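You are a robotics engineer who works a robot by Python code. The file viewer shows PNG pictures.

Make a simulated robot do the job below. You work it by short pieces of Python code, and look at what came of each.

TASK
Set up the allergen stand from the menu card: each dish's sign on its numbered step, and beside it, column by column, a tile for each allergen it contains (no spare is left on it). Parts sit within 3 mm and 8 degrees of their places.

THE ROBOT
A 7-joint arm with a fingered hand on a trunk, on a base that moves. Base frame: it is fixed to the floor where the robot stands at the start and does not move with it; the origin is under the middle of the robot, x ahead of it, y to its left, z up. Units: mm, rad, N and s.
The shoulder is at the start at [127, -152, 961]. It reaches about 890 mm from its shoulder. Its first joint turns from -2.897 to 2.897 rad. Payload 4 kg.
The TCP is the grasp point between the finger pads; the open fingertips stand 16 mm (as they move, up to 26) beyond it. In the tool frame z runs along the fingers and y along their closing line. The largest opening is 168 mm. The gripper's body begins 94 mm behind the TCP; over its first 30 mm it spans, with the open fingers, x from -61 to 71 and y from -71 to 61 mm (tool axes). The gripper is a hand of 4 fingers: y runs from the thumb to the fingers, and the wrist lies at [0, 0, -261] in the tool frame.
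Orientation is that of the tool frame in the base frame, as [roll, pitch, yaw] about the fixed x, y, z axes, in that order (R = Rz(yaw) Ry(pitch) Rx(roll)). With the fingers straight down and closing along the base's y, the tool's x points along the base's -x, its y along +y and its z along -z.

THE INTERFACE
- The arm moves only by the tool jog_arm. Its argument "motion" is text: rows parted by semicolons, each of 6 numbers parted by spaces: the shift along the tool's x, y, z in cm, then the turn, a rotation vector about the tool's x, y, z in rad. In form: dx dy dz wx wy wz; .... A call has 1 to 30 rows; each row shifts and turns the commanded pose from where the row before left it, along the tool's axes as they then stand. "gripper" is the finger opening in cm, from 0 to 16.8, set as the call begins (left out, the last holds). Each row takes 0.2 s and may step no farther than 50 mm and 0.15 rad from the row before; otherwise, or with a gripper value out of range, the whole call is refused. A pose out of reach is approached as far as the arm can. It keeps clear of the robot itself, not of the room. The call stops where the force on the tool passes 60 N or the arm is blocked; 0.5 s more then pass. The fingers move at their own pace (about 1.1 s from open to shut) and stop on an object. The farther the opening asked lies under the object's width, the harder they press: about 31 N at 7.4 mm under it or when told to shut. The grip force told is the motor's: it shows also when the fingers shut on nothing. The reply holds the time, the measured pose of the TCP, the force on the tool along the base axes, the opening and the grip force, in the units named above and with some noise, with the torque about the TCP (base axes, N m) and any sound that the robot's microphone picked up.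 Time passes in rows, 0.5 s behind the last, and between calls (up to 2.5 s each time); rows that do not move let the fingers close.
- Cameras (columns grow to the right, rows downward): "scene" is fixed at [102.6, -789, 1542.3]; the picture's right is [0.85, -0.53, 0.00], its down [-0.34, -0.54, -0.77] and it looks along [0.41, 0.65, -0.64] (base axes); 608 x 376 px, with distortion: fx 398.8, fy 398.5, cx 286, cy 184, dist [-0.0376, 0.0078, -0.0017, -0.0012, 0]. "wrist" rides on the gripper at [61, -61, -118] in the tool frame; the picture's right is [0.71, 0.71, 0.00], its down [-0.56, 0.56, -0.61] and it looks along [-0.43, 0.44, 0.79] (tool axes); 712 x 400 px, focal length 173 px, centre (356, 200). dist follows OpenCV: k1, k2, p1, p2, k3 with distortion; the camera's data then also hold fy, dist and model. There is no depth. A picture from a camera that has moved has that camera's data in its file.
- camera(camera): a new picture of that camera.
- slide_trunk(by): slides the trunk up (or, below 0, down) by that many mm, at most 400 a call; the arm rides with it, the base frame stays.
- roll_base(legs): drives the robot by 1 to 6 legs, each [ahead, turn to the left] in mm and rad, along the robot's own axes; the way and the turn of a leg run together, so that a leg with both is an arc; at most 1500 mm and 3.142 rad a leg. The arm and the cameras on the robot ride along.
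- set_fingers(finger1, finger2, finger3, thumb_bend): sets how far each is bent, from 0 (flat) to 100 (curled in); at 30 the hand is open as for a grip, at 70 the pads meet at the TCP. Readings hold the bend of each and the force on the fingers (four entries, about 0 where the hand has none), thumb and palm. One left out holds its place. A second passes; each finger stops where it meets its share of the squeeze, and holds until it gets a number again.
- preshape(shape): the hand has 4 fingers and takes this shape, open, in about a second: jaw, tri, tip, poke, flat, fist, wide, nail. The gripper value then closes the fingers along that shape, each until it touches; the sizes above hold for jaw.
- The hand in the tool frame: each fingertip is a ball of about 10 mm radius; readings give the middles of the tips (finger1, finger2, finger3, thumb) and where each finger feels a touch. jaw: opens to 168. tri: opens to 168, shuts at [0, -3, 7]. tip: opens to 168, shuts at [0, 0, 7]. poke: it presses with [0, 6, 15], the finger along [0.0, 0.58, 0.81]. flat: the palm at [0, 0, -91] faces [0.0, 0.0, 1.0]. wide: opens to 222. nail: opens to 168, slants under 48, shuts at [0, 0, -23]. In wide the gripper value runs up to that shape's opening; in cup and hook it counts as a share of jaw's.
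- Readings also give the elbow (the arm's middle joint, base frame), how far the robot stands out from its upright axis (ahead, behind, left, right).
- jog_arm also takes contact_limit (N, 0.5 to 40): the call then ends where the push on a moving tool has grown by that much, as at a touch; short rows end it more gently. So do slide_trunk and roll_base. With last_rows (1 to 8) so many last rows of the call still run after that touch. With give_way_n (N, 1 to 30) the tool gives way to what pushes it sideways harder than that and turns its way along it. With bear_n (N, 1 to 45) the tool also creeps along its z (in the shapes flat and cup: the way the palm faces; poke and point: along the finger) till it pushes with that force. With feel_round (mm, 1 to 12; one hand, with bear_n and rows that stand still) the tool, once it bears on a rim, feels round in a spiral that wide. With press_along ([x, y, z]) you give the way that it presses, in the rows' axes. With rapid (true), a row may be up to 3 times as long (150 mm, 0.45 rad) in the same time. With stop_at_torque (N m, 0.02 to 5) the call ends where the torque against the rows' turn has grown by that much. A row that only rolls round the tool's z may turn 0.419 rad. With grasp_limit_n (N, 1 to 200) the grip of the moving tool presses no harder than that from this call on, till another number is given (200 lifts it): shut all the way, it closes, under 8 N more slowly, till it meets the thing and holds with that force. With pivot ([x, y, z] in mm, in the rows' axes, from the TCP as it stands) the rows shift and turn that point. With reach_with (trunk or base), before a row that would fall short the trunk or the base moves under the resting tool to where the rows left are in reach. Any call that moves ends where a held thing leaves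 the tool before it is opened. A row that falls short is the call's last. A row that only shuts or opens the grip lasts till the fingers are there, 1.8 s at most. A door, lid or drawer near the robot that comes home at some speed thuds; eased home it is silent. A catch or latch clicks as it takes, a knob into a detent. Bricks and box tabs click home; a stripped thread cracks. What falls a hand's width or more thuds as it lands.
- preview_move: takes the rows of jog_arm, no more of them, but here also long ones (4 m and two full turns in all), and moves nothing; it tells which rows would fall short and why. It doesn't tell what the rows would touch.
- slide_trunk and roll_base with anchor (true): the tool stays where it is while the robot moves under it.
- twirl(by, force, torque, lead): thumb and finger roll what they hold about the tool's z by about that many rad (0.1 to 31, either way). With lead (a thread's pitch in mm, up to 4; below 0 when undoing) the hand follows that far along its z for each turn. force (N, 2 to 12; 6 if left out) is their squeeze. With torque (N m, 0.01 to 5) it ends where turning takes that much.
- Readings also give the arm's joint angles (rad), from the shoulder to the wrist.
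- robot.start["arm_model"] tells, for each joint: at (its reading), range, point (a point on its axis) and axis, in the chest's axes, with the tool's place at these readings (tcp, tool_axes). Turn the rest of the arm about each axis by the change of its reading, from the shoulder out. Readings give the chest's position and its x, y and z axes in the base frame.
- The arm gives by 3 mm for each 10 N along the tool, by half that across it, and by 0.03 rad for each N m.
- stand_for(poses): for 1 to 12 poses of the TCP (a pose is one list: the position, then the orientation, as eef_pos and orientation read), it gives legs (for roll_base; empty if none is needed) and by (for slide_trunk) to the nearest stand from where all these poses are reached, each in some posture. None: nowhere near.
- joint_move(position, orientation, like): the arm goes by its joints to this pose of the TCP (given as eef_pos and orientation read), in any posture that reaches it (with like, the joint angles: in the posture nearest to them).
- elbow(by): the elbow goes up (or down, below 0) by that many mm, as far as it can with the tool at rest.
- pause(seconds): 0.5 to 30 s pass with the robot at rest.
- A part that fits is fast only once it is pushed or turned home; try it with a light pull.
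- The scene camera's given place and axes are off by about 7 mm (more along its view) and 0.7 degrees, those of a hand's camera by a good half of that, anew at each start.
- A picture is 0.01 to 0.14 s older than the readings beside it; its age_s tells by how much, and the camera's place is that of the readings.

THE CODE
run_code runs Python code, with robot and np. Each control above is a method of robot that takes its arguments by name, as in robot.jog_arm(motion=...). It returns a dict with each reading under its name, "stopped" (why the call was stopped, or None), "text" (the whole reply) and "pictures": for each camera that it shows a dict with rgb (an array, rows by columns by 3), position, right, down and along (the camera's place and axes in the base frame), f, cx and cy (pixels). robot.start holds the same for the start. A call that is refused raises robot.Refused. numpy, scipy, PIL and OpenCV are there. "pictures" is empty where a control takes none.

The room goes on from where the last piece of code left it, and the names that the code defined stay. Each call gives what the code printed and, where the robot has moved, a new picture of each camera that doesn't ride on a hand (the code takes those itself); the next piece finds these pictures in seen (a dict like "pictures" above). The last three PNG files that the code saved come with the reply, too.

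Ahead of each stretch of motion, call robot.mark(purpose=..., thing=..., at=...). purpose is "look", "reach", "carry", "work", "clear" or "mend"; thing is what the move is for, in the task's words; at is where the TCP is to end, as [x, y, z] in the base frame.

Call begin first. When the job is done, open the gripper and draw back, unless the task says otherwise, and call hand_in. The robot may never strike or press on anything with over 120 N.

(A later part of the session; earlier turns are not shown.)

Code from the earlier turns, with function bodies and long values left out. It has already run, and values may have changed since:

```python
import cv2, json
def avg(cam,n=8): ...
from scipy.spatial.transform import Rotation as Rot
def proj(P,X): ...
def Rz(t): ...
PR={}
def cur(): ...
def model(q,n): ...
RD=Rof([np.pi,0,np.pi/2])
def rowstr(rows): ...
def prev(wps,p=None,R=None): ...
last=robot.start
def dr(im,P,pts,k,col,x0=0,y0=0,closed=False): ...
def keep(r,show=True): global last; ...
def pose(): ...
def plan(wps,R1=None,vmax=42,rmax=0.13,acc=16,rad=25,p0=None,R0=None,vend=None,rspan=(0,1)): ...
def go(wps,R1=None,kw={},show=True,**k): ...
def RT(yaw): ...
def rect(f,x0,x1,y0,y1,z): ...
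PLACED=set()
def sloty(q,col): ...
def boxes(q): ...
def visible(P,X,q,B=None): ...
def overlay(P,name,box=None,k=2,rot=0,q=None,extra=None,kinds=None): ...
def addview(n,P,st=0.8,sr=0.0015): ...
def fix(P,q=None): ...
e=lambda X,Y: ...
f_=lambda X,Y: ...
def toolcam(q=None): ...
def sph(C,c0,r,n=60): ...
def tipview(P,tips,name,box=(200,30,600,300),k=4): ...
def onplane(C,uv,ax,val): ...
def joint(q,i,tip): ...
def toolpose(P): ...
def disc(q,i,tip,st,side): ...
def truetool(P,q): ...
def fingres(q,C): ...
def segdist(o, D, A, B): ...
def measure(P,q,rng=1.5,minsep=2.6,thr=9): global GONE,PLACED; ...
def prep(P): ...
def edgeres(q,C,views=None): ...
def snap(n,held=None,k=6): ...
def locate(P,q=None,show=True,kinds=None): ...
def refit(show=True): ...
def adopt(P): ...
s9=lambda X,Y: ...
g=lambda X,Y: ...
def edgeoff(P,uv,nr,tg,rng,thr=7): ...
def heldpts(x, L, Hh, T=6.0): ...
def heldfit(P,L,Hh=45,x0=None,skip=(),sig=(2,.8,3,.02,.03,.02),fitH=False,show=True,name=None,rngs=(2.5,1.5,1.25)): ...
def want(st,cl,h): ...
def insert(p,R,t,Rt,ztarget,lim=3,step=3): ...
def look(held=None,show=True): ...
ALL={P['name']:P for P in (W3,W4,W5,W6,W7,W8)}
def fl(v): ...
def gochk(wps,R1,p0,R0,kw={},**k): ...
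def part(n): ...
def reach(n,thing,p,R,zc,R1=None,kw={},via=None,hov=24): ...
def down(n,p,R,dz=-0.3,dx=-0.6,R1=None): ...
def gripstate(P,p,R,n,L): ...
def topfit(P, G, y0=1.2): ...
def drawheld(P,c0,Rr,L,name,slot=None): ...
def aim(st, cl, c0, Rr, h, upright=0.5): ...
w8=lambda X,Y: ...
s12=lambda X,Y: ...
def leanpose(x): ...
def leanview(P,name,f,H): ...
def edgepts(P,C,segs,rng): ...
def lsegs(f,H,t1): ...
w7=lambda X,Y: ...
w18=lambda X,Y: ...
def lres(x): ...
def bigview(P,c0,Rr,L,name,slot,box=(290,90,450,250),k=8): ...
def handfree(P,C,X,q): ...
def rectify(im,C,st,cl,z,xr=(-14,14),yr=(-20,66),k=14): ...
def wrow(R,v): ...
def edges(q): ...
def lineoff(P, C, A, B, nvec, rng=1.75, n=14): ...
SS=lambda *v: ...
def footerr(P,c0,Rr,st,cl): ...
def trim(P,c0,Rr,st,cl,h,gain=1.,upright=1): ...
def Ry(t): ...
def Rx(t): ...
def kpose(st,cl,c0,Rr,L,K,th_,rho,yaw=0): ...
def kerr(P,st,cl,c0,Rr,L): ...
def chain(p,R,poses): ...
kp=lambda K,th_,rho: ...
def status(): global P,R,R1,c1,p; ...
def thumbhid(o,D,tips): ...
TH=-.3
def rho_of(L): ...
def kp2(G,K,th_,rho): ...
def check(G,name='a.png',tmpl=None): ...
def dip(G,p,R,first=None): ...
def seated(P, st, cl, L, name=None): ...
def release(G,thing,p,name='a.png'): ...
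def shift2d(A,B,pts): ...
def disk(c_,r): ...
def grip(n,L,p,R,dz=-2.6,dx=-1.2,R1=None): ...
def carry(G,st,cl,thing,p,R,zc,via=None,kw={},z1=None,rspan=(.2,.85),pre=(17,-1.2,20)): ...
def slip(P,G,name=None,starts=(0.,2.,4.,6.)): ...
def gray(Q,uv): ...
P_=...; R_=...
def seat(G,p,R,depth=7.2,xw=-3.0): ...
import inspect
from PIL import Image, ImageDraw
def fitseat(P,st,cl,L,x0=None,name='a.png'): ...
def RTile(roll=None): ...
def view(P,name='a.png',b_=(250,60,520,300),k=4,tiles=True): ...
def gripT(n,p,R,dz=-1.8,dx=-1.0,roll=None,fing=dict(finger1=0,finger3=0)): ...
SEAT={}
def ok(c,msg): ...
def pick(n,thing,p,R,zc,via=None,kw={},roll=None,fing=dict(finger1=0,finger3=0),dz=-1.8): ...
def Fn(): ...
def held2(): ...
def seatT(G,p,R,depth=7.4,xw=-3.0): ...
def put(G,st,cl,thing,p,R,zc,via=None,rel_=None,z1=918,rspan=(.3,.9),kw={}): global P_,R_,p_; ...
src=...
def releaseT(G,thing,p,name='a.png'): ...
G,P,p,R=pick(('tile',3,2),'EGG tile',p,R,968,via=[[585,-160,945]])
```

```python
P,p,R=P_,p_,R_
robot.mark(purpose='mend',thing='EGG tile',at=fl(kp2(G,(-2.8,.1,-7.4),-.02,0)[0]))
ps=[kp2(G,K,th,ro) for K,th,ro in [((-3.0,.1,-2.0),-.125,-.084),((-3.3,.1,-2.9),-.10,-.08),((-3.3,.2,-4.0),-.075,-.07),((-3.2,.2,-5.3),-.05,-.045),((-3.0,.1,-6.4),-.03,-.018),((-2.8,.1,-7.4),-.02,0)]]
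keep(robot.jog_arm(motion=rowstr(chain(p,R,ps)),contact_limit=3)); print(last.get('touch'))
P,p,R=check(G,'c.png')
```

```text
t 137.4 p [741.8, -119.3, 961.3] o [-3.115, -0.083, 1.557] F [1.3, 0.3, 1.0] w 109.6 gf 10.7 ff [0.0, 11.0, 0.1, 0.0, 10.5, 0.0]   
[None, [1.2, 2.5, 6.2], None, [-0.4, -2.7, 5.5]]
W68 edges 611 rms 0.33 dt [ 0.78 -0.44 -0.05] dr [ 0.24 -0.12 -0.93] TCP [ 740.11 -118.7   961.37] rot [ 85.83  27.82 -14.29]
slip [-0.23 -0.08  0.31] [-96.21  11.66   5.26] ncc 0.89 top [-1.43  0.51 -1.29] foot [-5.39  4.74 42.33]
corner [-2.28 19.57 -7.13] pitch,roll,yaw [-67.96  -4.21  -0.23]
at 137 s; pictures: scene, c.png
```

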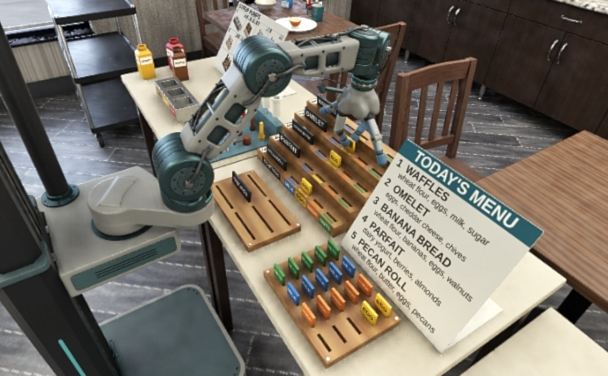

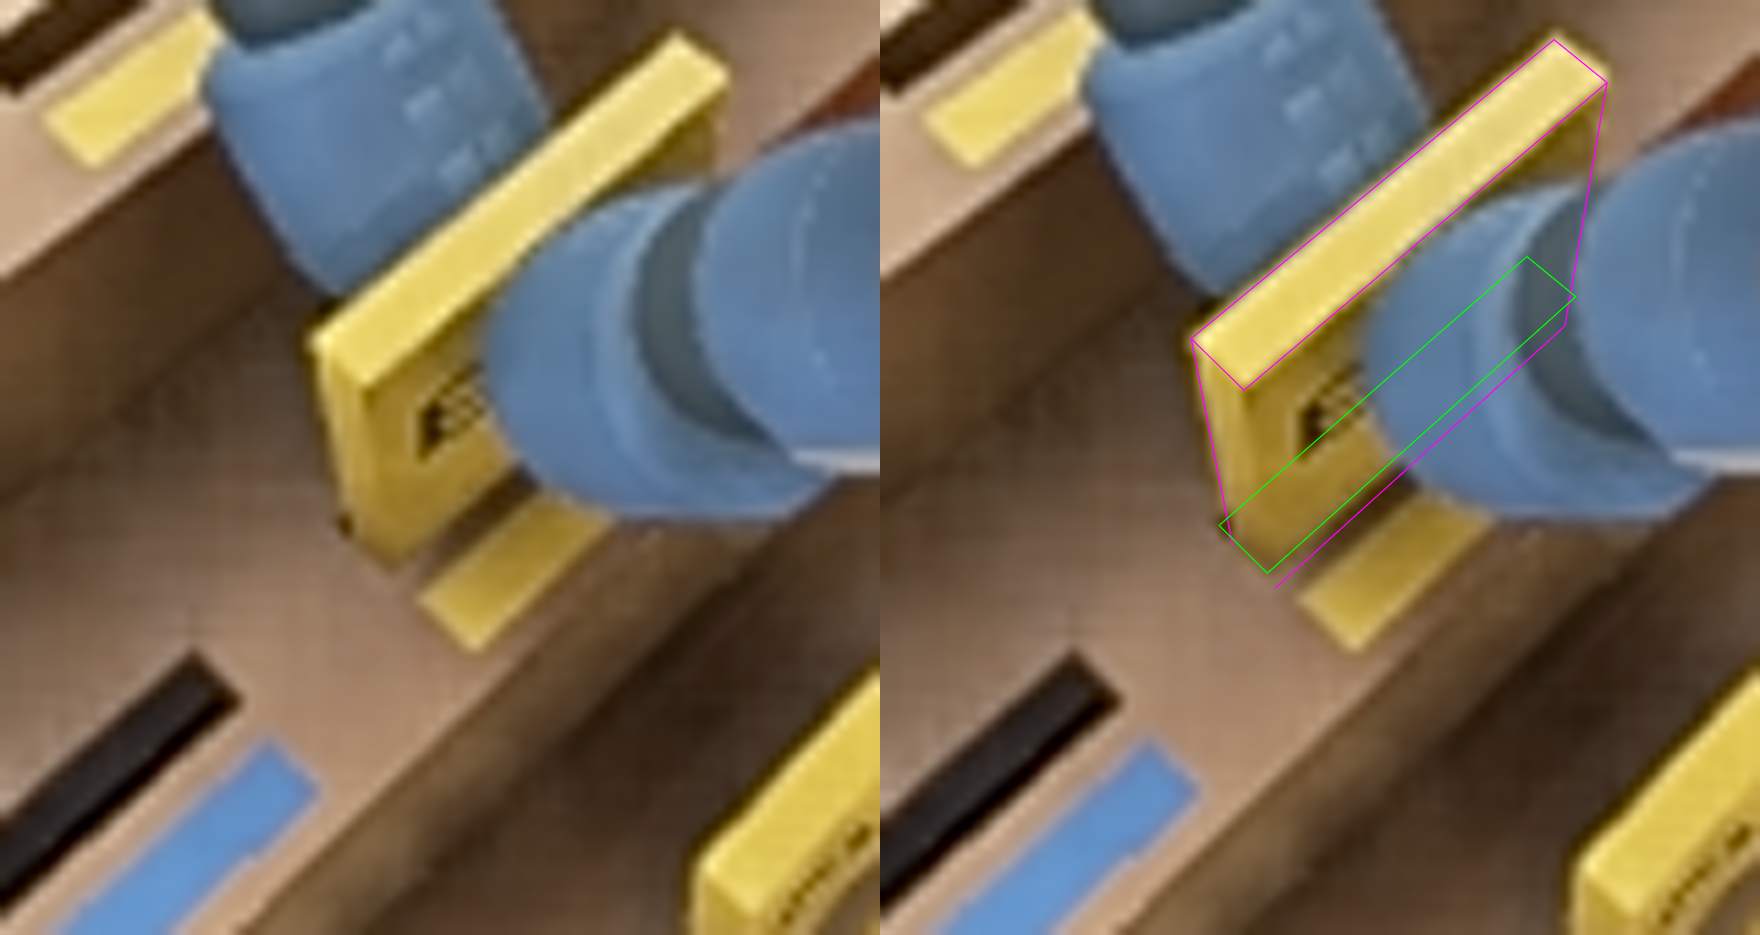

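```python
P,p,R=releaseT(G,'EGG tile',p,'d.png')
```

```text
t 138.2 p [741.6, -119.5, 961.3] o [-3.113, -0.083, 1.557] F [-0.4, 0.9, 0.0] w 9.7 gf 0.1 ff [0.0, 0.1, 0.0, 0.1, 0.2, 0.0]   
[6.0, 70.0, 7.0, 68.0] [[121.7, -0.3, -11.2], [-0.5, 12.1, 5.2], [-121.4, 0.0, -12.1], [0.2, -12.5, 5.7]] None
top: across -3.2 along 0.0 height 37.3 roll -0.007 n 46 rms 0.12
at 138 s; pictures: scene, d.png
```

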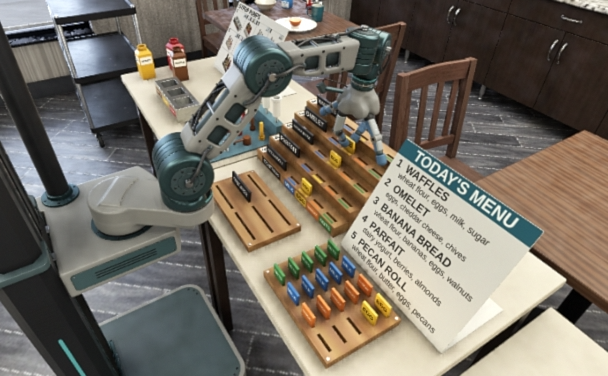

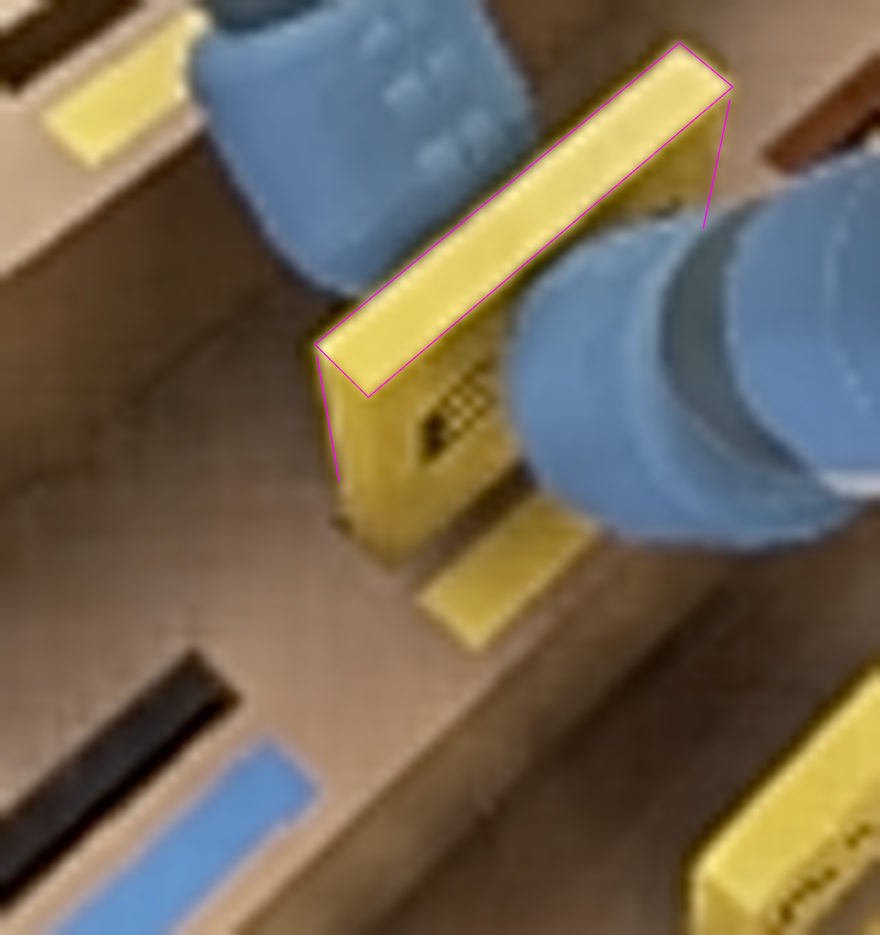

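```python
keep(robot.pause(seconds=.5)); print(last['bend'],last['fingertips'],last.get('touch'))
P,p,R=look(show=False); x=fitseat(P,2,1,40,[-2.5,0,36,0],'d.png'); x=fitseat(P,2,1,40,[-.4,0,33,0],None); print(p)
```

```text
t 138.7 p [741.7, -119.4, 961.3] o [-3.113, -0.083, 1.557] F [0.1, 0.6, 0.1] w 9.7 gf 0.1 ff [0.0, 0.0, 0.0, 0.1, 0.1, 0.0]   
[6.0, 70.0, 8.0, 68.0] [[123.3, -0.3, -10.8], [-0.5, 12.1, 5.2], [-120.6, 0.4, -10.4], [0.2, -12.5, 5.7]] None
top: across -3.0 along 0.0 height 36.5 roll -0.002 n 44 rms 0.24
top: across -3.0 along 0.0 height 36.5 roll -0.002 n 44 rms 0.23
[ 740.11 -118.66  961.21]
at 139 s; pictures: scene, d.png
```

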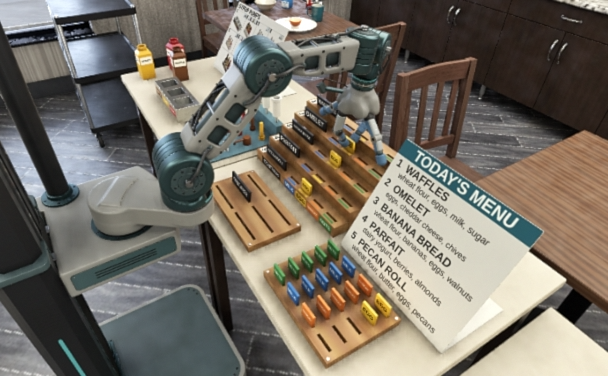

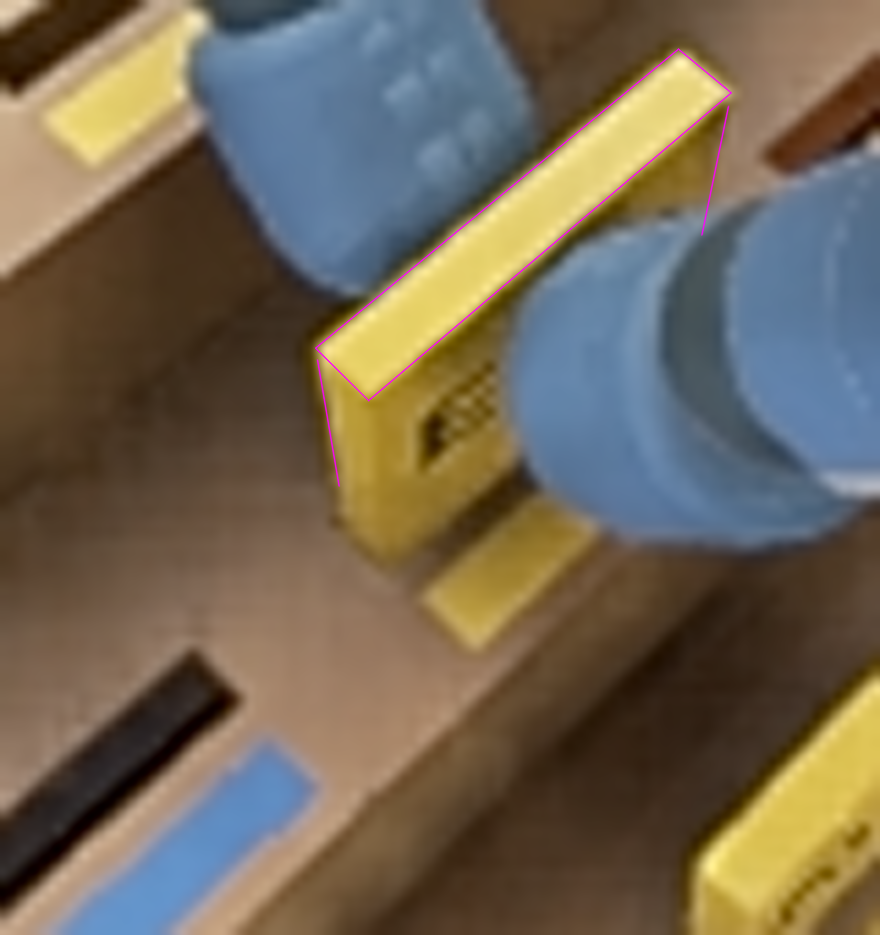

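```python
print(p-model(cur(),('slot',2,1,0)))
robot.mark(purpose='mend',thing='EGG tile',at=fl(p+[3.5,0,0]))
keep(robot.jog_arm(motion=rowstr(chain(p,R,[(p+[1.8,0,0],R),(p+[3.5,0,0],R)])),contact_limit=3)); print(last.get('touch'))
P,p,R=look(show=False); x=fitseat(P,2,1,40,[-.4,0,33,0],'d.png'); SEAT[(2,1)]=x; print(p)
```

```text
[-2.81  1.39 35.75]
t 139.6 p [743.3, -119.2, 961.4] o [-3.114, -0.083, 1.556] F [-0.9, 0.0, -0.3] w 9.7 gf 0.2 ff [0.0, 0.1, 0.0, 0.1, 0.0, 0.1]   
None
top: across 0.3 along 0.9 height 35.0 roll -0.023 n 44 rms 0.28
[ 743.27 -118.32  961.06]
at 140 s; pictures: scene, d.png
```

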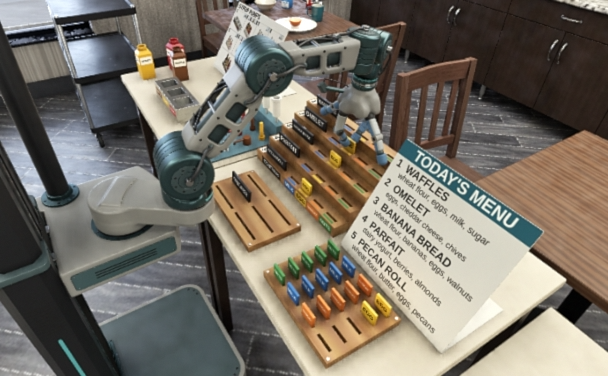

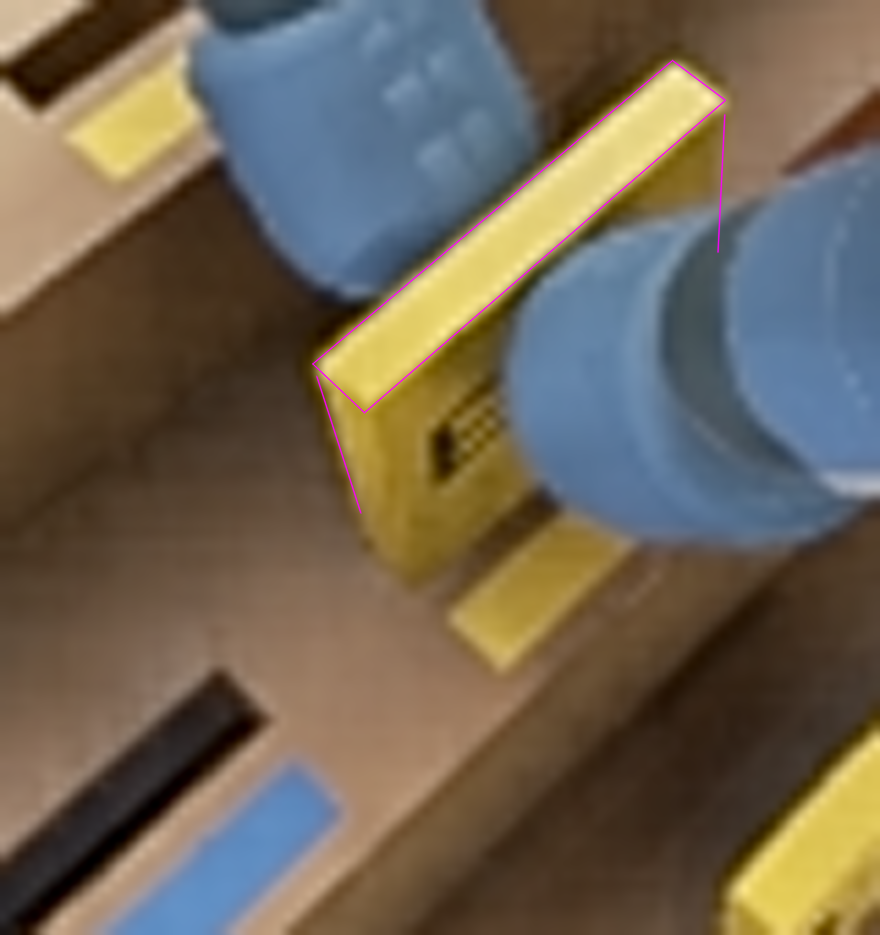

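```python
def carryT(G,st,cl,thing,p,R,zc,via=None,kw={},z1=918,rspan=(.3,.9),pre=(16,-2.2,20),dry=False):
    G['st'],G['cl']=st,cl; G.pop('now',None); rho=rho_of(40)
    t,Rt=kp2(G,(4.5,-2.2,7.5),TH,rho); t0,_=kp2(G,pre,TH,rho)
    wps=[[p[0],p[1],z1]]+(via or [])+[[t0[0]-2,t0[1],max(zc,t0[2]+10)],t0,t]
    if dry: return plan(wps,Rt,p0=p,R0=R,rspan=rspan,vmax=42,acc=12,vend=8)
    robot.mark(purpose='carry',thing=thing,at=fl(kp2(G,(-2.3,0,-8.2),-.01,0)[0]))
    gochk(wps,Rt,p,R,kw=kw,rspan=rspan,vmax=42,acc=12,vend=8)
    print(last['bend'],last.get('touch'))
    return check(G)
def dipT(G,p,R):
    rho=rho_of(40); K=G['K']; ps=[]
    if K[2]>4: ps.append(kp2(G,(1,-1.9,3),TH,rho))
    ps+=[kp2(G,(-.9,-1.7,.8),TH,rho),kp2(G,(-2.2,-1.5,-.7),TH,rho),kp2(G,(-3.2,-1.3,-1.9),TH,rho)]
    keep(robot.jog_arm(motion=rowstr(chain(p,R,ps)),contact_limit=2.5)); print(last.get('touch'))
    return check(G)
def seatposes(G,depth=8.2,xw=-2.9):
    rho=rho_of(40)
    return [kp2(G,(xw,-.4,-2.3),-.24,rho),kp2(G,(xw,.2,-3.),-.16,rho),kp2(G,(xw,.35,-3.8),-.09,rho*.87),kp2(G,(xw+.1,.3,-5.3),-.055,rho*.5),kp2(G,(xw+.5,.1,-6.8),-.03,rho*.2),kp2(G,(xw+.9,0,-depth),-.01,0)]
def seatT(G,p,R):
    keep(robot.jog_arm(motion=rowstr(chain(p,R,seatposes(G))),contact_limit=3.5)); print(last.get('touch'))
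    return check(G,'c.png')
def releaseT(G,thing,p,name='a.png'):
    robot.mark(purpose='clear',thing=thing,at=fl(p+[0,0,35]))
    keep(robot.jog_arm(motion='0 0 0 0 0 0',gripper=1.25)); PLACED.add((G['st'],G['cl'])); print(last['bend'],last['fingertips'],last.get('touch'))
    P,p,R=look(show=False); SEAT[(G['st'],G['cl'])]=fitseat(P,G['st'],G['cl'],G['L'],[-.4,0,33,0],name); return P,p,R
def put(G,st,cl,thing,p,R,zc,via=None,rel_=None,z1=918,rspan=(.3,.9),kw={}):
    global P_,p_,R_
    ok(held2(),'grip')
    P_,p_,R_=carryT(G,st,cl,thing,p,R,zc,via=via,z1=z1,rspan=rspan,kw=kw)
    ok(not last['stopped'] and held2() and G['ncc']>.85 and abs(G['now'][0][2]-G['c'][2])<1.2 and G['K'][2]>2,'carry')
    P_,p_,R_=dipT(G,p_,R_); K=G['K']
    ok(not last['stopped'] and held2() and G['ncc']>.83 and -4.2<K[0]<-.8 and -3.2<K[1]<.4 and -3.2<K[2]<.3,'dip')
    P_,p_,R_=seatT(G,p_,R_); K=G['K']
    ok(not last['stopped'] and held2() and G['ncc']>.8 and K[2]<-6 and Fn()<3.5 and abs(G['ang'][1])<.05 and abs(G['ang'][0])<.09,'seat')
    P_,p_,R_=(rel_ or releaseT)(G,thing,p_,'d.png')
    return P_,p_,R_
G,P,p,R=pick(('tile',3,3),'EGG tile',p,R,998,via=[[610,-160,962]])
P,p,R=put(G,1,1,'EGG tile',p,R,1025,via=[[615,-160,990]])
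x=fitseat(P,2,1,40,[0,0,33,0],None)
```

```text
Traceback (most recent call last):
  File "code92", line 37, in <module>
    G,P,p,R=pick(('tile',3,3),'EGG tile',p,R,998,via=[[610,-160,962]])
            ~~~~^^^^^^^^^^^^^^^^^^^^^^^^^^^^^^^^^^^^^^^^^^^^^^^^^^^^^^
  File "code84", line 6, in pick
    P,p,R=reach(n,thing,p,R,zc,R1=RTile(roll),via=via,kw=kw); t,_=part(n)
          ~~~~~^^^^^^^^^^^^^^^^^^^^^^^^^^^^^^^^^^^^^^^^^^^^^
  File "code25", line 17, in reach
    gochk(wps,RT(yaw) if R1 is None else R1,p,R,kw=kw,rspan=(.12,.9),vmax=45,acc=15)
    ~~~~~^^^^^^^^^^^^^^^^^^^^^^^^^^^^^^^^^^^^^^^^^^^^^^^^^^^^^^^^^^^^^^^^^^^^^^^^^^^
  File "code25", line 10, in gochk
    if not t.startswith('every row'): raise Exception(t)
                                      ^^^^^^^^^^^^^^^^^^
Exception: would fall short: row 2 (row 2: the arm can't take that pose from this posture; short by 11.0 mm and 0.0 rad; another posture of the arm reaches the last pose; with reach_with the robot looks for a place from which the rows are in reach)
fingertips at the last pose, as now bent (base frame): [[503.0, -374.0, 901.0], [510.0, -495.0, 873.0], [493.0, -616.0, 876.0], [485.0, -494.0, 872.0]]
at 140 s; pictures: scene
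```

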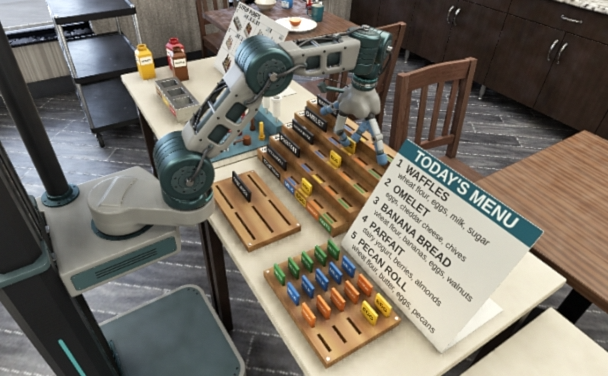

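```python
print(last['joint angles'],last['elbow'],last['trunk travel left (down, up)'],last['chest position'],last["joints allow a turn about the tool's z of"])
print([ (j['range']) for j in robot.start['arm_model']['joints']] if 'joints' in robot.start['arm_model'] else robot.start['arm_model'])
for k,v in ALL.items():
    if k in ('W46','W48','W51','W55','W57','W61','W63','W65','W68'): print(k,v['read']['joint angles'],v['read']['elbow'],v['read']['trunk travel left (down, up)'])
def pv(wps,R1,p,R,**k):
    rows=plan(wps,R1,p0=p,R0=R,**k); return len(rows),robot.preview_move(motion=rowstr(rows))['text'].split('\n')[0]
print(pv([p+[0,0,20]],R,p,R)); print(pv([p+[0,0,36]],R,p,R)); print(pv([p+[0,0,36]],Ry(-.15)@R,p,R))
```

```text
[0.642, -0.457, 0.63, 1.093, -0.623, 1.438, 0.447] [471.8, -134.5, 1229.2] [-520.0, 70.0] [100.4, -0.3, 1034.9] [2.793, -3.84]
{'at': [1.15698, -0.67614, -0.37071, 1.94325, -0.38153, 1.56905, -1.67011], 'range': [[-2.86234, 2.86234], [-2.35619, 2.35619], [-1.46608, 2.05949], [0.03491, 2.56563], [-1.46608, 1.46608], [-2.00713, 2.00713], [-3.00197, 3.00197]], 'point': [[60.0, 0.0, -159.7], [126.8, -151.9, -79.7], [126.8, -151.9, 0.1], [72.3, -123.5, 257.6], [259.9, -221.4, 293.1], [334.4, -228.8, 293.0], [334.4, -228.7, 223.0]], 'axis': [[0.0, 0.0, -1.0], [0.0, 0.0, -1.0], [0.4625, 0.8866, 0.0], [0.4625, 0.8866, 0.0], [-0.0017, 0.0008, -1.0], [0.0991, 0.9951, 0.0006], [0.0002, 0.0006, -1.0]], 'slides': [False, False, False, False, False, False, False], 'tcp': [334.4, -228.6, 32.2], 'tool_axes': [[-1.0, -0.0001, -0.0002], [-0.0001, 1.0, 0.0006], [0.0002, 0.0006, -1.0]]}
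W46 [0.654, -1.096, 0.456, 1.278, 0.41, 1.068, 0.066] [426.0, -37.4, 1258.9] [-524.0, 66.0]
W48 [0.501, -0.813, 0.686, 0.911, 0.314, 1.466, 0.028] [491.8, -20.1, 1221.6] [-524.0, 66.0]
W51 [1.995, -1.077, 0.71, 1.262, -0.204, 1.237, -0.695] [209.7, -309.8, 1219.1] [-524.0, 66.0]
W55 [1.6, -1.618, 0.62, 1.443, -0.211, 1.061, 0.225] [338.0, -162.4, 1233.8] [-524.0, 66.0]
W57 [1.951, -1.072, 0.778, 1.143, -0.246, 1.286, -0.607] [231.9, -316.4, 1200.8] [-524.0, 66.0]
W61 [1.269, -1.246, 0.737, 1.059, -0.382, 1.321, 0.368] [410.2, -165.6, 1220.6] [-533.0, 57.0]
W63 [1.887, -1.038, 0.874, 0.977, -0.333, 1.354, -0.485] [257.4, -325.4, 1178.4] [-525.0, 65.0]
W65 [1.426, -1.534, 0.66, 1.04, 0.059, 1.145, 0.044] [372.6, -143.9, 1229.6] [-525.0, 65.0]
W68 [0.67, -0.496, 0.623, 1.103, -0.611, 1.433, 0.443] [469.9, -134.5, 1229.2] [-520.0, 70.0]
(3, 'every row is in reach')
(3, "would fall short: row 2 (row 2: the arm can't take that pose from this posture; short by 11.0 mm and 0.0 rad; another posture of the arm reaches the last pose; with reach_with the robot looks for a place from which the rows are in reach)")
(3, 'every row is in reach')
at 140 s; pictures: scene
```

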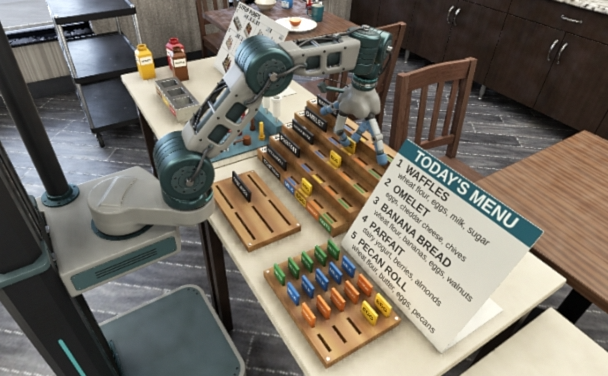

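```python
AM=robot.start['arm_model']
def FK(j,chest):
    pts=np.array(AM['point'],float); ax=np.array(AM['axis'],float); T=np.eye(3); t=np.zeros(3)
    for i in range(7):
        Ri=Rot.from_rotvec(ax[i]/np.linalg.norm(ax[i])*(j[i]-AM['at'][i])).as_matrix()
        t=t+T@(pts[i]-Ri@pts[i]); T=T@Ri
    return np.array(chest)+t+T@np.array(AM['tcp']), T@np.array(AM['tool_axes']).T
j0=np.array(last['joint angles']); ch=np.array(last['chest position']); print(last['chest axes'])
pf,Rf=FK(j0,ch); print(pf,p,Rot.from_matrix(Rf.T@R).as_rotvec())
def IK(pt,Rt,j,ch):
    j=j.copy()
    for it in range(60):
        def e(j):
            a,B=FK(j,ch); return np.r_[(pt-a)/300,Rot.from_matrix(Rt@B.T).as_rotvec()]
        e0=e(j); J=np.array([(e0-e(j+1e-5*np.eye(7)[i]))/1e-5 for i in range(7)]).T
        d=J.T@np.linalg.solve(J@J.T+1e-5*np.eye(6),e0); j+=d*min(1,.15/np.abs(d).max())
        if np.abs(e0).max()<1e-4: break
    return j,np.linalg.svd(J)[1][-1],np.abs(e0).max()
q=cur(); Rk=Rz(q['kyaw'])
for dzc in (0,66):
  for st,cl in ((1,1),(1,0),(1,2),(2,0)):
    for rg in (.1,0.):
        so=model(q,('slot',st,cl,0)); j=np.array([1.426,-1.534,0.66,1.04,0.059,1.145,0.044]); out=[]
        for th,ro,dx,h in ((-.3,-.09,-14,41),(-.16,-.09,-8,40),(-.09,-.08,-4,39),(-.01,0,0,35),(-.01,0,0,60)):
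            j,s,er=IK(so+[dx,0,h],Rk@Rx(ro+rg)@Ry(th)@RD,j,ch+[0,0,dzc]); out.append('j1 %.2f j5 %.2f d %.2f s %.3f%s'%(j[0],j[4],j[2]+j[3]-1.267,s,'' if er<1e-3 else ' X'))
        print(dzc,st,cl,rg,' | '.join(out))
```

```text
[[1.0, 0.0, 0.0001], [0.0, 1.0, 0.0001], [-0.0001, -0.0001, 1.0]]
[ 744.17 -118.99  960.14] [ 743.27 -118.32  961.06] [-0.  0. -0.]
0 1 1 0.1 j1 1.24 j5 0.08 d 0.31 s 0.178 | j1 1.04 j5 0.01 d 0.23 s 0.043 | j1 0.74 j5 -0.32 d 0.29 s 0.055 | j1 0.27 j5 -0.61 d 0.37 s 0.021 X | j1 0.26 j5 -0.65 d 0.33 s 0.008 X
0 1 1 0.0 j1 1.15 j5 0.45 d 0.34 s 0.189 | j1 0.80 j5 0.63 d 0.32 s 0.121 | j1 0.53 j5 0.69 d 0.33 s 0.076 | j1 0.33 j5 0.56 d 0.29 s 0.047 | j1 0.17 j5 0.03 d 0.24 s 0.041
0 1 0 0.1 j1 1.17 j5 0.21 d 0.31 s 0.185 | j1 0.95 j5 0.21 d 0.25 s 0.085 | j1 0.87 j5 0.18 d 0.19 s 0.065 | j1 0.75 j5 0.38 d 0.03 s 0.180 | j1 0.66 j5 0.33 d -0.01 s 0.154
0 1 0 0.0 j1 1.05 j5 0.55 d 0.34 s 0.184 | j1 0.71 j5 0.70 d 0.33 s 0.121 | j1 0.45 j5 0.75 d 0.34 s 0.078 | j1 0.33 j5 0.65 d 0.29 s 0.062 | j1 0.07 j5 0.04 d 0.27 s 0.021
0 1 2 0.1 j1 1.28 j5 -0.06 d 0.29 s 0.158 | j1 1.00 j5 -0.25 d 0.24 s 0.063 | j1 0.62 j5 -0.47 d 0.30 s 0.040 | j1 0.35 j5 -0.55 d 0.36 s 0.024 X | j1 0.33 j5 -0.55 d 0.32 s 0.002 X
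0 1 2 0.0 j1 1.22 j5 0.34 d 0.32 s 0.191 | j1 0.86 j5 0.56 d 0.30 s 0.117 | j1 0.55 j5 0.63 d 0.32 s 0.065 | j1 0.27 j5 0.24 d 0.28 s 0.018 | j1 0.26 j5 0.02 d 0.18 s 0.086
0 2 0 0.1 j1 1.39 j5 0.16 d 0.45 s 0.278 | j1 1.22 j5 0.12 d 0.38 s 0.160 | j1 1.14 j5 -0.02 d 0.34 s 0.086 | j1 0.80 j5 -0.62 d 0.44 s 0.103 | j1 0.59 j5 -0.77 d 0.41 s 0.065
0 2 0 0.0 j1 1.31 j5 0.43 d 0.47 s 0.247 | j1 1.10 j5 0.54 d 0.42 s 0.173 | j1 0.97 j5 0.58 d 0.40 s 0.144 | j1 1.01 j5 0.43 d 0.30 s 0.118 | j1 0.88 j5 0.41 d 0.30 s 0.095
66 1 1 0.1 j1 1.34 j5 0.05 d 0.48 s 0.288 | j1 1.14 j5 0.01 d 0.41 s 0.175 | j1 1.03 j5 -0.10 d 0.37 s 0.108 | j1 0.63 j5 -0.62 d 0.45 s 0.078 | j1 0.23 j5 -0.87 d 0.40 s 0.012 X
66 1 1 0.0 j1 1.29 j5 0.31 d 0.49 s 0.276 | j1 1.06 j5 0.40 d 0.44 s 0.191 | j1 0.92 j5 0.46 d 0.42 s 0.150 | j1 0.91 j5 0.28 d 0.30 s 0.091 | j1 0.81 j5 0.26 d 0.30 s 0.075
66 1 0 0.1 j1 1.28 j5 0.13 d 0.48 s 0.304 | j1 1.09 j5 0.08 d 0.41 s 0.181 | j1 0.99 j5 -0.04 d 0.37 s 0.108 | j1 0.65 j5 -0.58 d 0.45 s 0.097 | j1 0.44 j5 -0.72 d 0.42 s 0.053
66 1 0 0.0 j1 1.21 j5 0.39 d 0.49 s 0.263 | j1 0.98 j5 0.47 d 0.44 s 0.187 | j1 0.85 j5 0.50 d 0.42 s 0.151 | j1 0.86 j5 0.32 d 0.30 s 0.103 | j1 0.76 j5 0.31 d 0.30 s 0.086
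66 1 2 0.1 j1 1.37 j5 -0.03 d 0.47 s 0.263 | j1 1.16 j5 -0.07 d 0.40 s 0.160 | j1 1.03 j5 -0.18 d 0.37 s 0.102 | j1 0.42 j5 -0.72 d 0.44 s 0.017 | j1 0.35 j5 -0.63 d 0.42 s 0.022 X
66 1 2 0.0 j1 1.34 j5 0.23 d 0.49 s 0.285 | j1 1.11 j5 0.35 d 0.43 s 0.190 | j1 0.96 j5 0.42 d 0.41 s 0.145 | j1 0.91 j5 0.27 d 0.29 s 0.086 | j1 0.80 j5 0.24 d 0.29 s 0.066
66 2 0 0.1 j1 1.47 j5 0.11 d 0.62 s 0.337 | j1 1.30 j5 0.07 d 0.55 s 0.284 | j1 1.22 j5 -0.01 d 0.52 s 0.219 | j1 1.08 j5 -0.41 d 0.52 s 0.163 | j1 1.01 j5 -0.49 d 0.47 s 0.140
66 2 0 0.0 j1 1.41 j5 0.32 d 0.63 s 0.319 | j1 1.23 j5 0.35 d 0.56 s 0.261 | j1 1.14 j5 0.34 d 0.53 s 0.219 | j1 1.14 j5 0.01 d 0.46 s 0.129 | j1 1.11 j5 0.02 d 0.40 s 0.083
at 140 s; pictures: none, as the robot has not moved
```

```python
robot.mark(purpose='clear',thing='EGG tile',at=fl(p+[0,0,64]))
keep(robot.slide_trunk(by=64)); print(last['trunk travel left (down, up)'])
P,p,R=look()
def fitany(P,st,cl,L=40,name=None,x0=(0,0,33,0)):
    x=fitseat(P,st,cl,L,list(x0),None)
    if name:
        q=cur(); Rk=Rz(q['kyaw']); so=model(q,('slot',st,cl,0)); C_=fix(P,P['q']); u=proj(C_,(so+[0,0,20])[None])[0]
        b_=(int(u[0])-45,int(u[1])-40,int(u[0])+45,int(u[1])+40); k=10
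        im=cv2.resize(np.clip((P['rgb']/255)**.8*255,0,255).astype(np.uint8)[b_[1]:b_[3],b_[0]:b_[2]],None,fx=k,fy=k,interpolation=cv2.INTER_CUBIC)
        dr(im,C_,np.array([so+Rk@v for v in ([-3,L/2,33],[3,L/2,33],[3,-L/2,33],[-3,-L/2,33])]),k,(255,0,255),b_[0],b_[1],True); Image.fromarray(np.rot90(im,2)).save(name)
    return x
try: fitany(P,2,1,name='a.png')
except Exception as e: print(e)
def reach(n,thing,p,R,zc,R1=None,kw={},via=None,hov=24,rspan=(.12,.9)):
    t,yaw=part(n); robot.mark(purpose='reach',thing=thing,at=fl(t))
    wps=([[p[0],p[1],zc]] if zc else [])+(via or [])+[[t[0],t[1],t[2]+60],t+[0,0,hov]]
    gochk(wps,RT(yaw) if R1 is None else R1,p,R,kw=kw,rspan=rspan,vmax=45,acc=15)
    return look()
G,P,p,R=pick(('tile',3,3),'EGG tile',p,R,None,via=[[610,-160,970]],roll=.07,kw=dict(gripper=1.25))
```

```text
t 141.0 p [744.9, -117.8, 1024.3] o [-3.109, -0.084, 1.557] F [0.4, -0.2, 0.7] w 11.0 gf 0.1 ff [0.1, 0.0, 0.0, 0.1, 0.0, 0.1]   
[-584.0, 6.0]
W72 edges 585 rms 0.35 dt [0.77 0.15 0.96] dr [ 0.72 -0.01 -0.98] TCP [ 744.16 -118.12 1024.41] rot [ 85.73  30.38 -13.74]
top: across -0.6 along -0.2 height 28.9 roll 0.062 n 22 rms 0.67
t 144.4 p [497.1, -498.1, 878.4] o [-3.142, -0.068, 1.531] F [-0.2, -0.3, 0.1] w 12.3 gf 0.1 ff [0.0, 0.0, 0.0, 0.0, 0.0, 0.0]   
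W73 edges 292 rms 0.35 dt [ 0.16 -1.4   0.79] dr [ 1.7   0.07 -0.81] TCP [ 496.5  -495.36  878.72] rot [ 69.91  -0.31 -41.98]
t 145.5 p [497.0, -496.1, 850.3] o [-3.142, -0.068, 1.531] F [-0.2, 0.3, -0.4] w 12.3 gf 0.0 ff [0.0, 0.1, 0.0, 0.0, 0.0, 0.0]   
[4.0, 67.0, 4.0, 67.0] None
t 147.0 p [497.0, -496.2, 850.3] o [-3.142, -0.068, 1.531] F [0.1, -0.1, 0.6] w 3.6 gf 14.4 ff [0.1, 13.0, 0.1, 0.1, 13.1, 0.1]   
[14.0, 70.0, 14.0, 72.0] [None, [0.5, 4.4, 6.1], None, [-0.6, -2.2, 5.7]]
t 147.9 p [497.0, -496.1, 850.3] o [-3.142, -0.068, 1.531] F [-0.1, -0.1, -0.5] w 106.3 gf 12.2 ff [0.0, 12.2, 0.0, 0.0, 12.3, 0.0]   
[9.0, 70.0, 5.0, 70.0] [[120.3, 0.5, -9.0], [-0.4, 11.1, 6.4], [-124.7, -0.5, -13.1], [-0.5, -8.9, 5.5]] [None, [-0.2, 3.8, 6.1], None, [-0.2, -2.3, 5.5]]
W74 edges 269 rms 0.45 dt [-0.37 -2.59  0.49] dr [ 0.79 -0.32 -1.16] TCP [ 497.33 -494.42  850.57] rot [ 69.6   -0.41 -42.41]
in slot: along -0.43 lean 1.51 mm yaw -0.002 top [-1.06  2.07 -2.68] foot [-4.12  0.37 41.18] {'tn': 8, 'tf': 14, 'tl': 3, 'tr': 3, 'vr': 1}
at 148 s; pictures: scene, a.png, b.png
```

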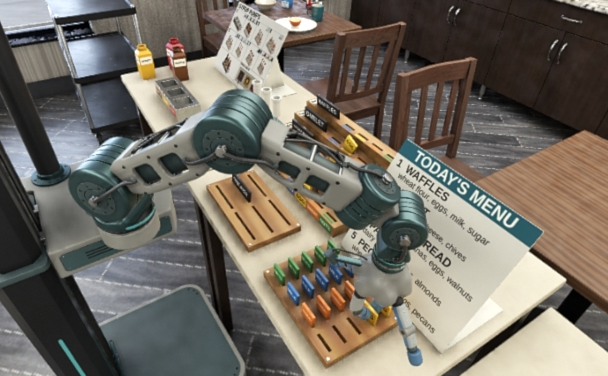

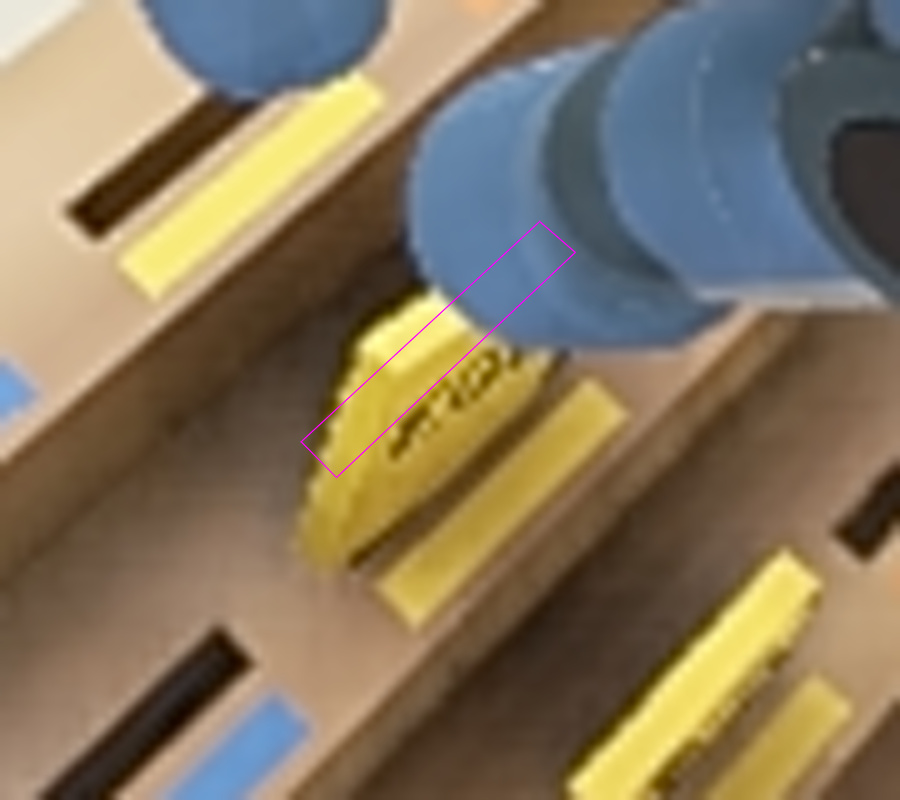

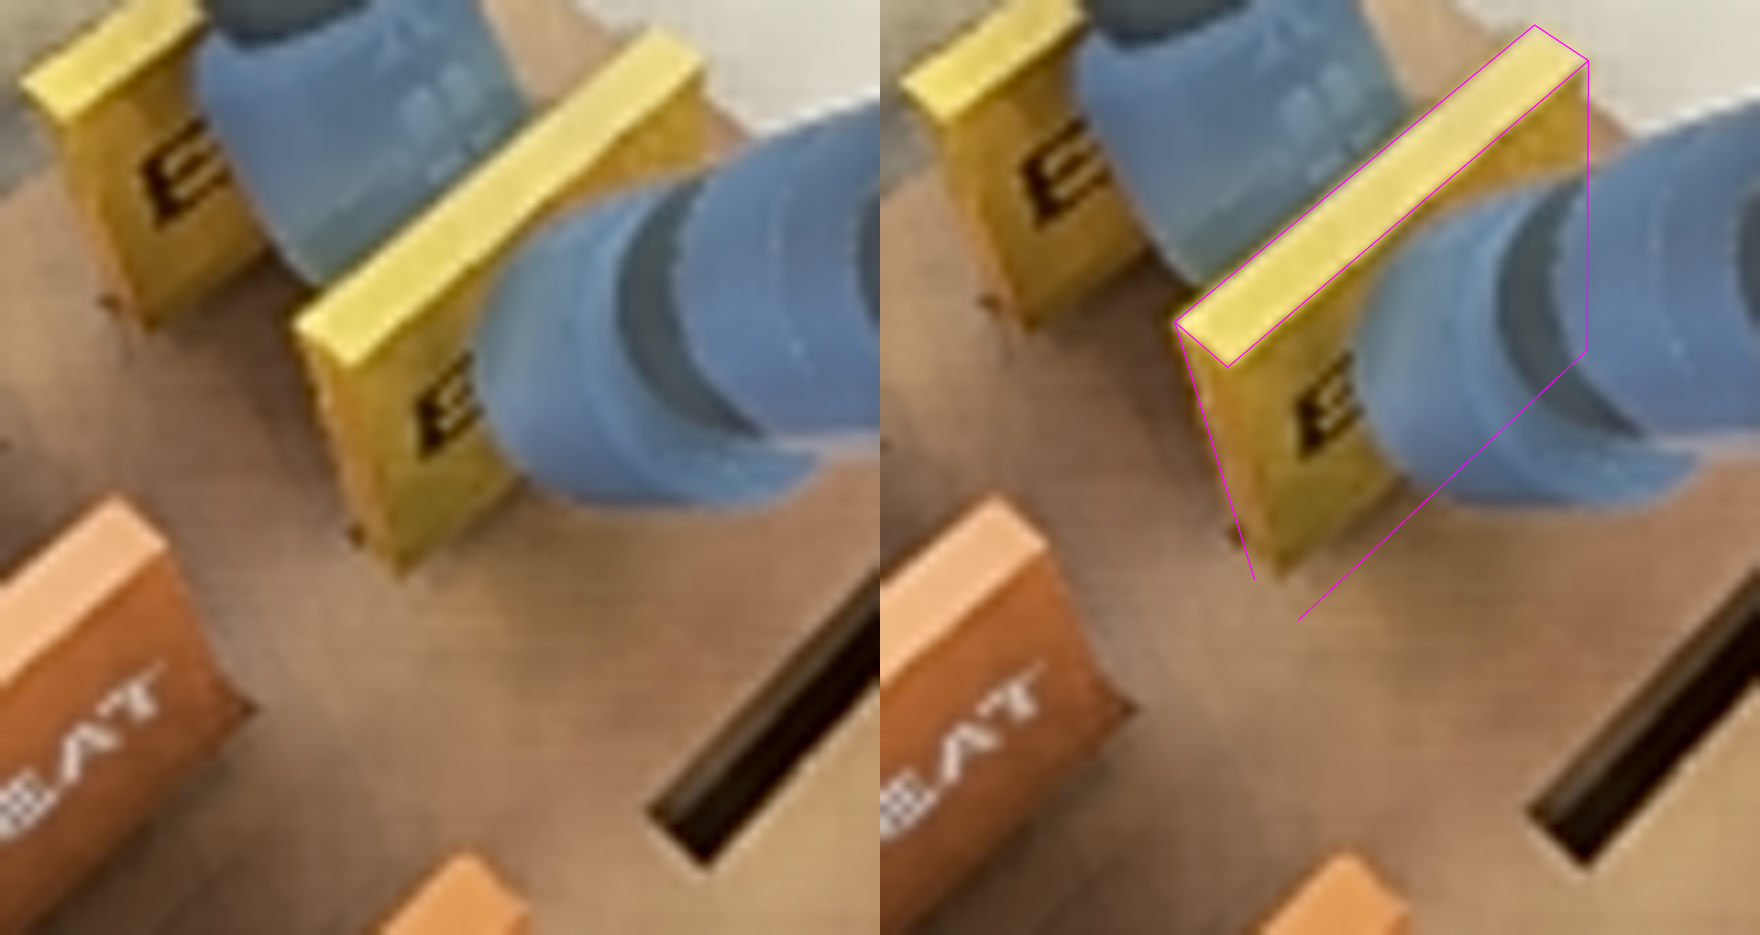

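```python
P2=ALL['W72']; q=cur(); Rk=Rz(q['kyaw']); so=model(q,('slot',2,1,0)); C2=fix(P2,P2['q'])
def tilebox(x,H=44.):
    # x: across, along, height of the top centre over the step; roll, pitch, yaw
    top=so+Rk@x[:3]; Rr=Rk@Rz(x[5])@Rx(x[3])@Ry(x[4])
    return {(a,b,c):top+Rr@[3*a,20*b,-H*c] for a in(-1,1) for b in(-1,1) for c in(0,1)}
def showbox(P,C_,x,name,k=16,half=(32,26),H=44.):
    u=proj(C_,(so+[0,0,18])[None])[0]; b_=(int(u[0])-half[0],int(u[1])-half[1],int(u[0])+half[0],int(u[1])+half[1])
    im=cv2.resize(np.clip((P['rgb']/255)**.8*255,0,255).astype(np.uint8)[b_[1]:b_[3],b_[0]:b_[2]],None,fx=k,fy=k,interpolation=cv2.INTER_CUBIC); im2=im.copy()
    V=tilebox(x,H)
    for a in V:
        for b in V:
            if a<b and sum(i!=j for i,j in zip(a,b))==1: dr(im,C_,np.array([V[a],V[b]]),k,(255,0,255),b_[0],b_[1],False)
    dr(im,C_,np.array([so+Rk@v for v in ([-3.5,20.5,0],[3.5,20.5,0],[3.5,-20.5,0],[-3.5,-20.5,0])]),k,(0,255,0),b_[0],b_[1],True)
    return im2,im,b_
x=np.array([0,-12,36,.33,0,0.])
im2,im,b_=showbox(P2,C2,x,None); Image.fromarray(np.hstack([np.rot90(im2,2),np.rot90(im,2)])).save('a.png'); print(b_)
S=avg('scene',8); print([k for k in ALL if not k.startswith('W')], [k for k in PR if k.startswith('S') or k.startswith('s')][:20])
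```

```text
(320, 138, 384, 190)
[] ['st0', 'sr0', 'st1', 'sr1', 'st2', 'sr2']
at 148 s; pictures: none, as the robot has not moved
```

View /tmp/a.png

```text
The path /tmp/a.png does not exist. Please provide a valid path.
```

```python
CS=fix(S)
im2,im,b_=showbox(P2,C2,x,None); Image.fromarray(np.hstack([np.rot90(im2,2),np.rot90(im,2)])).save('a.png')
im2,im,bs=showbox(S,CS,x,None,k=18,half=(22,20)); Image.fromarray(np.hstack([im2,im])).save('b.png'); print(b_,bs)
```

```text
(320, 138, 384, 190) (327, 124, 371, 164)
at 148 s; pictures: b.png
```

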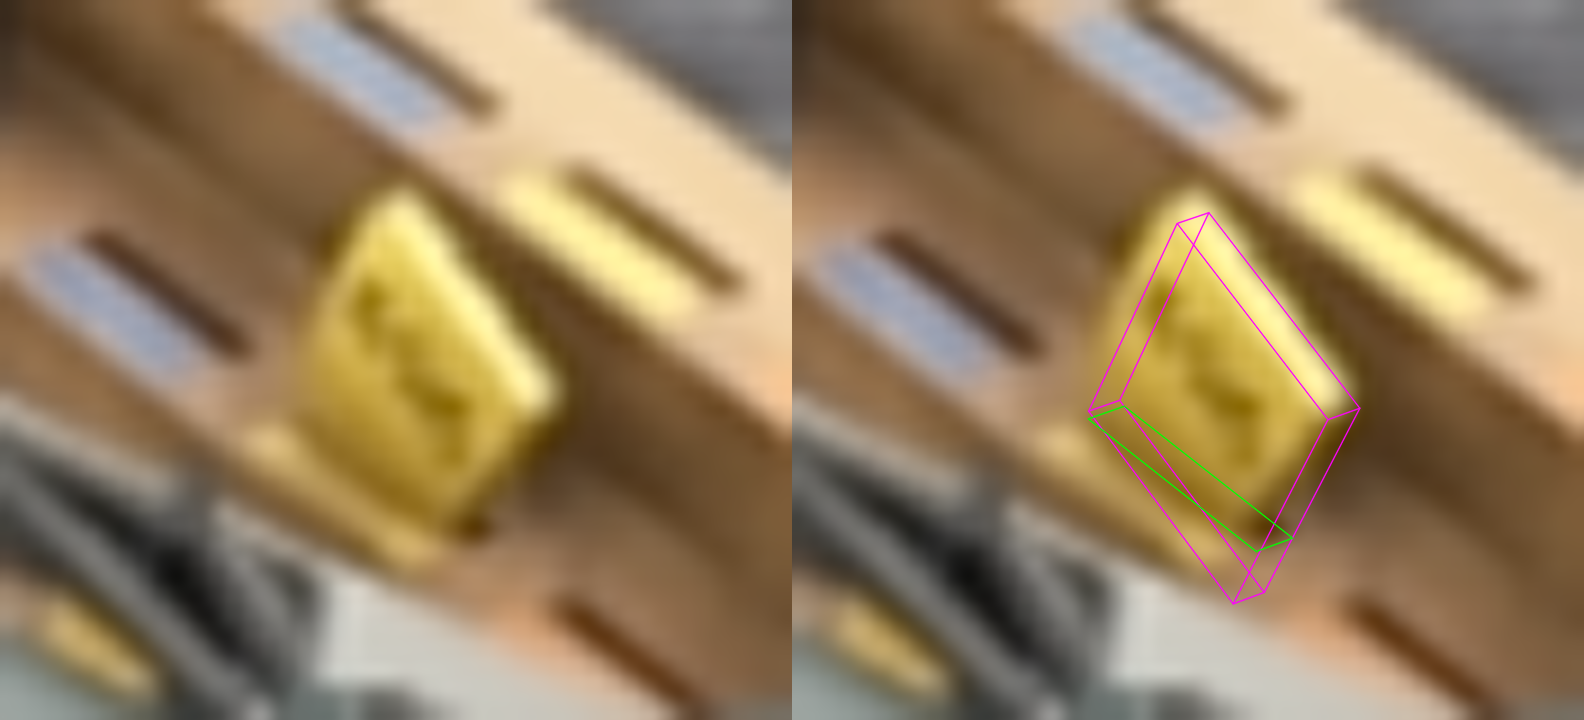

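```python
x=np.array([0,-9,38,.33,0,0.])
im2,im,b_=showbox(P2,C2,x,None,k=14); Image.fromarray(np.hstack([np.rot90(im2,2),np.rot90(im,2)])).save('e.png')
```

```text
at 148 s; pictures: e.png
```

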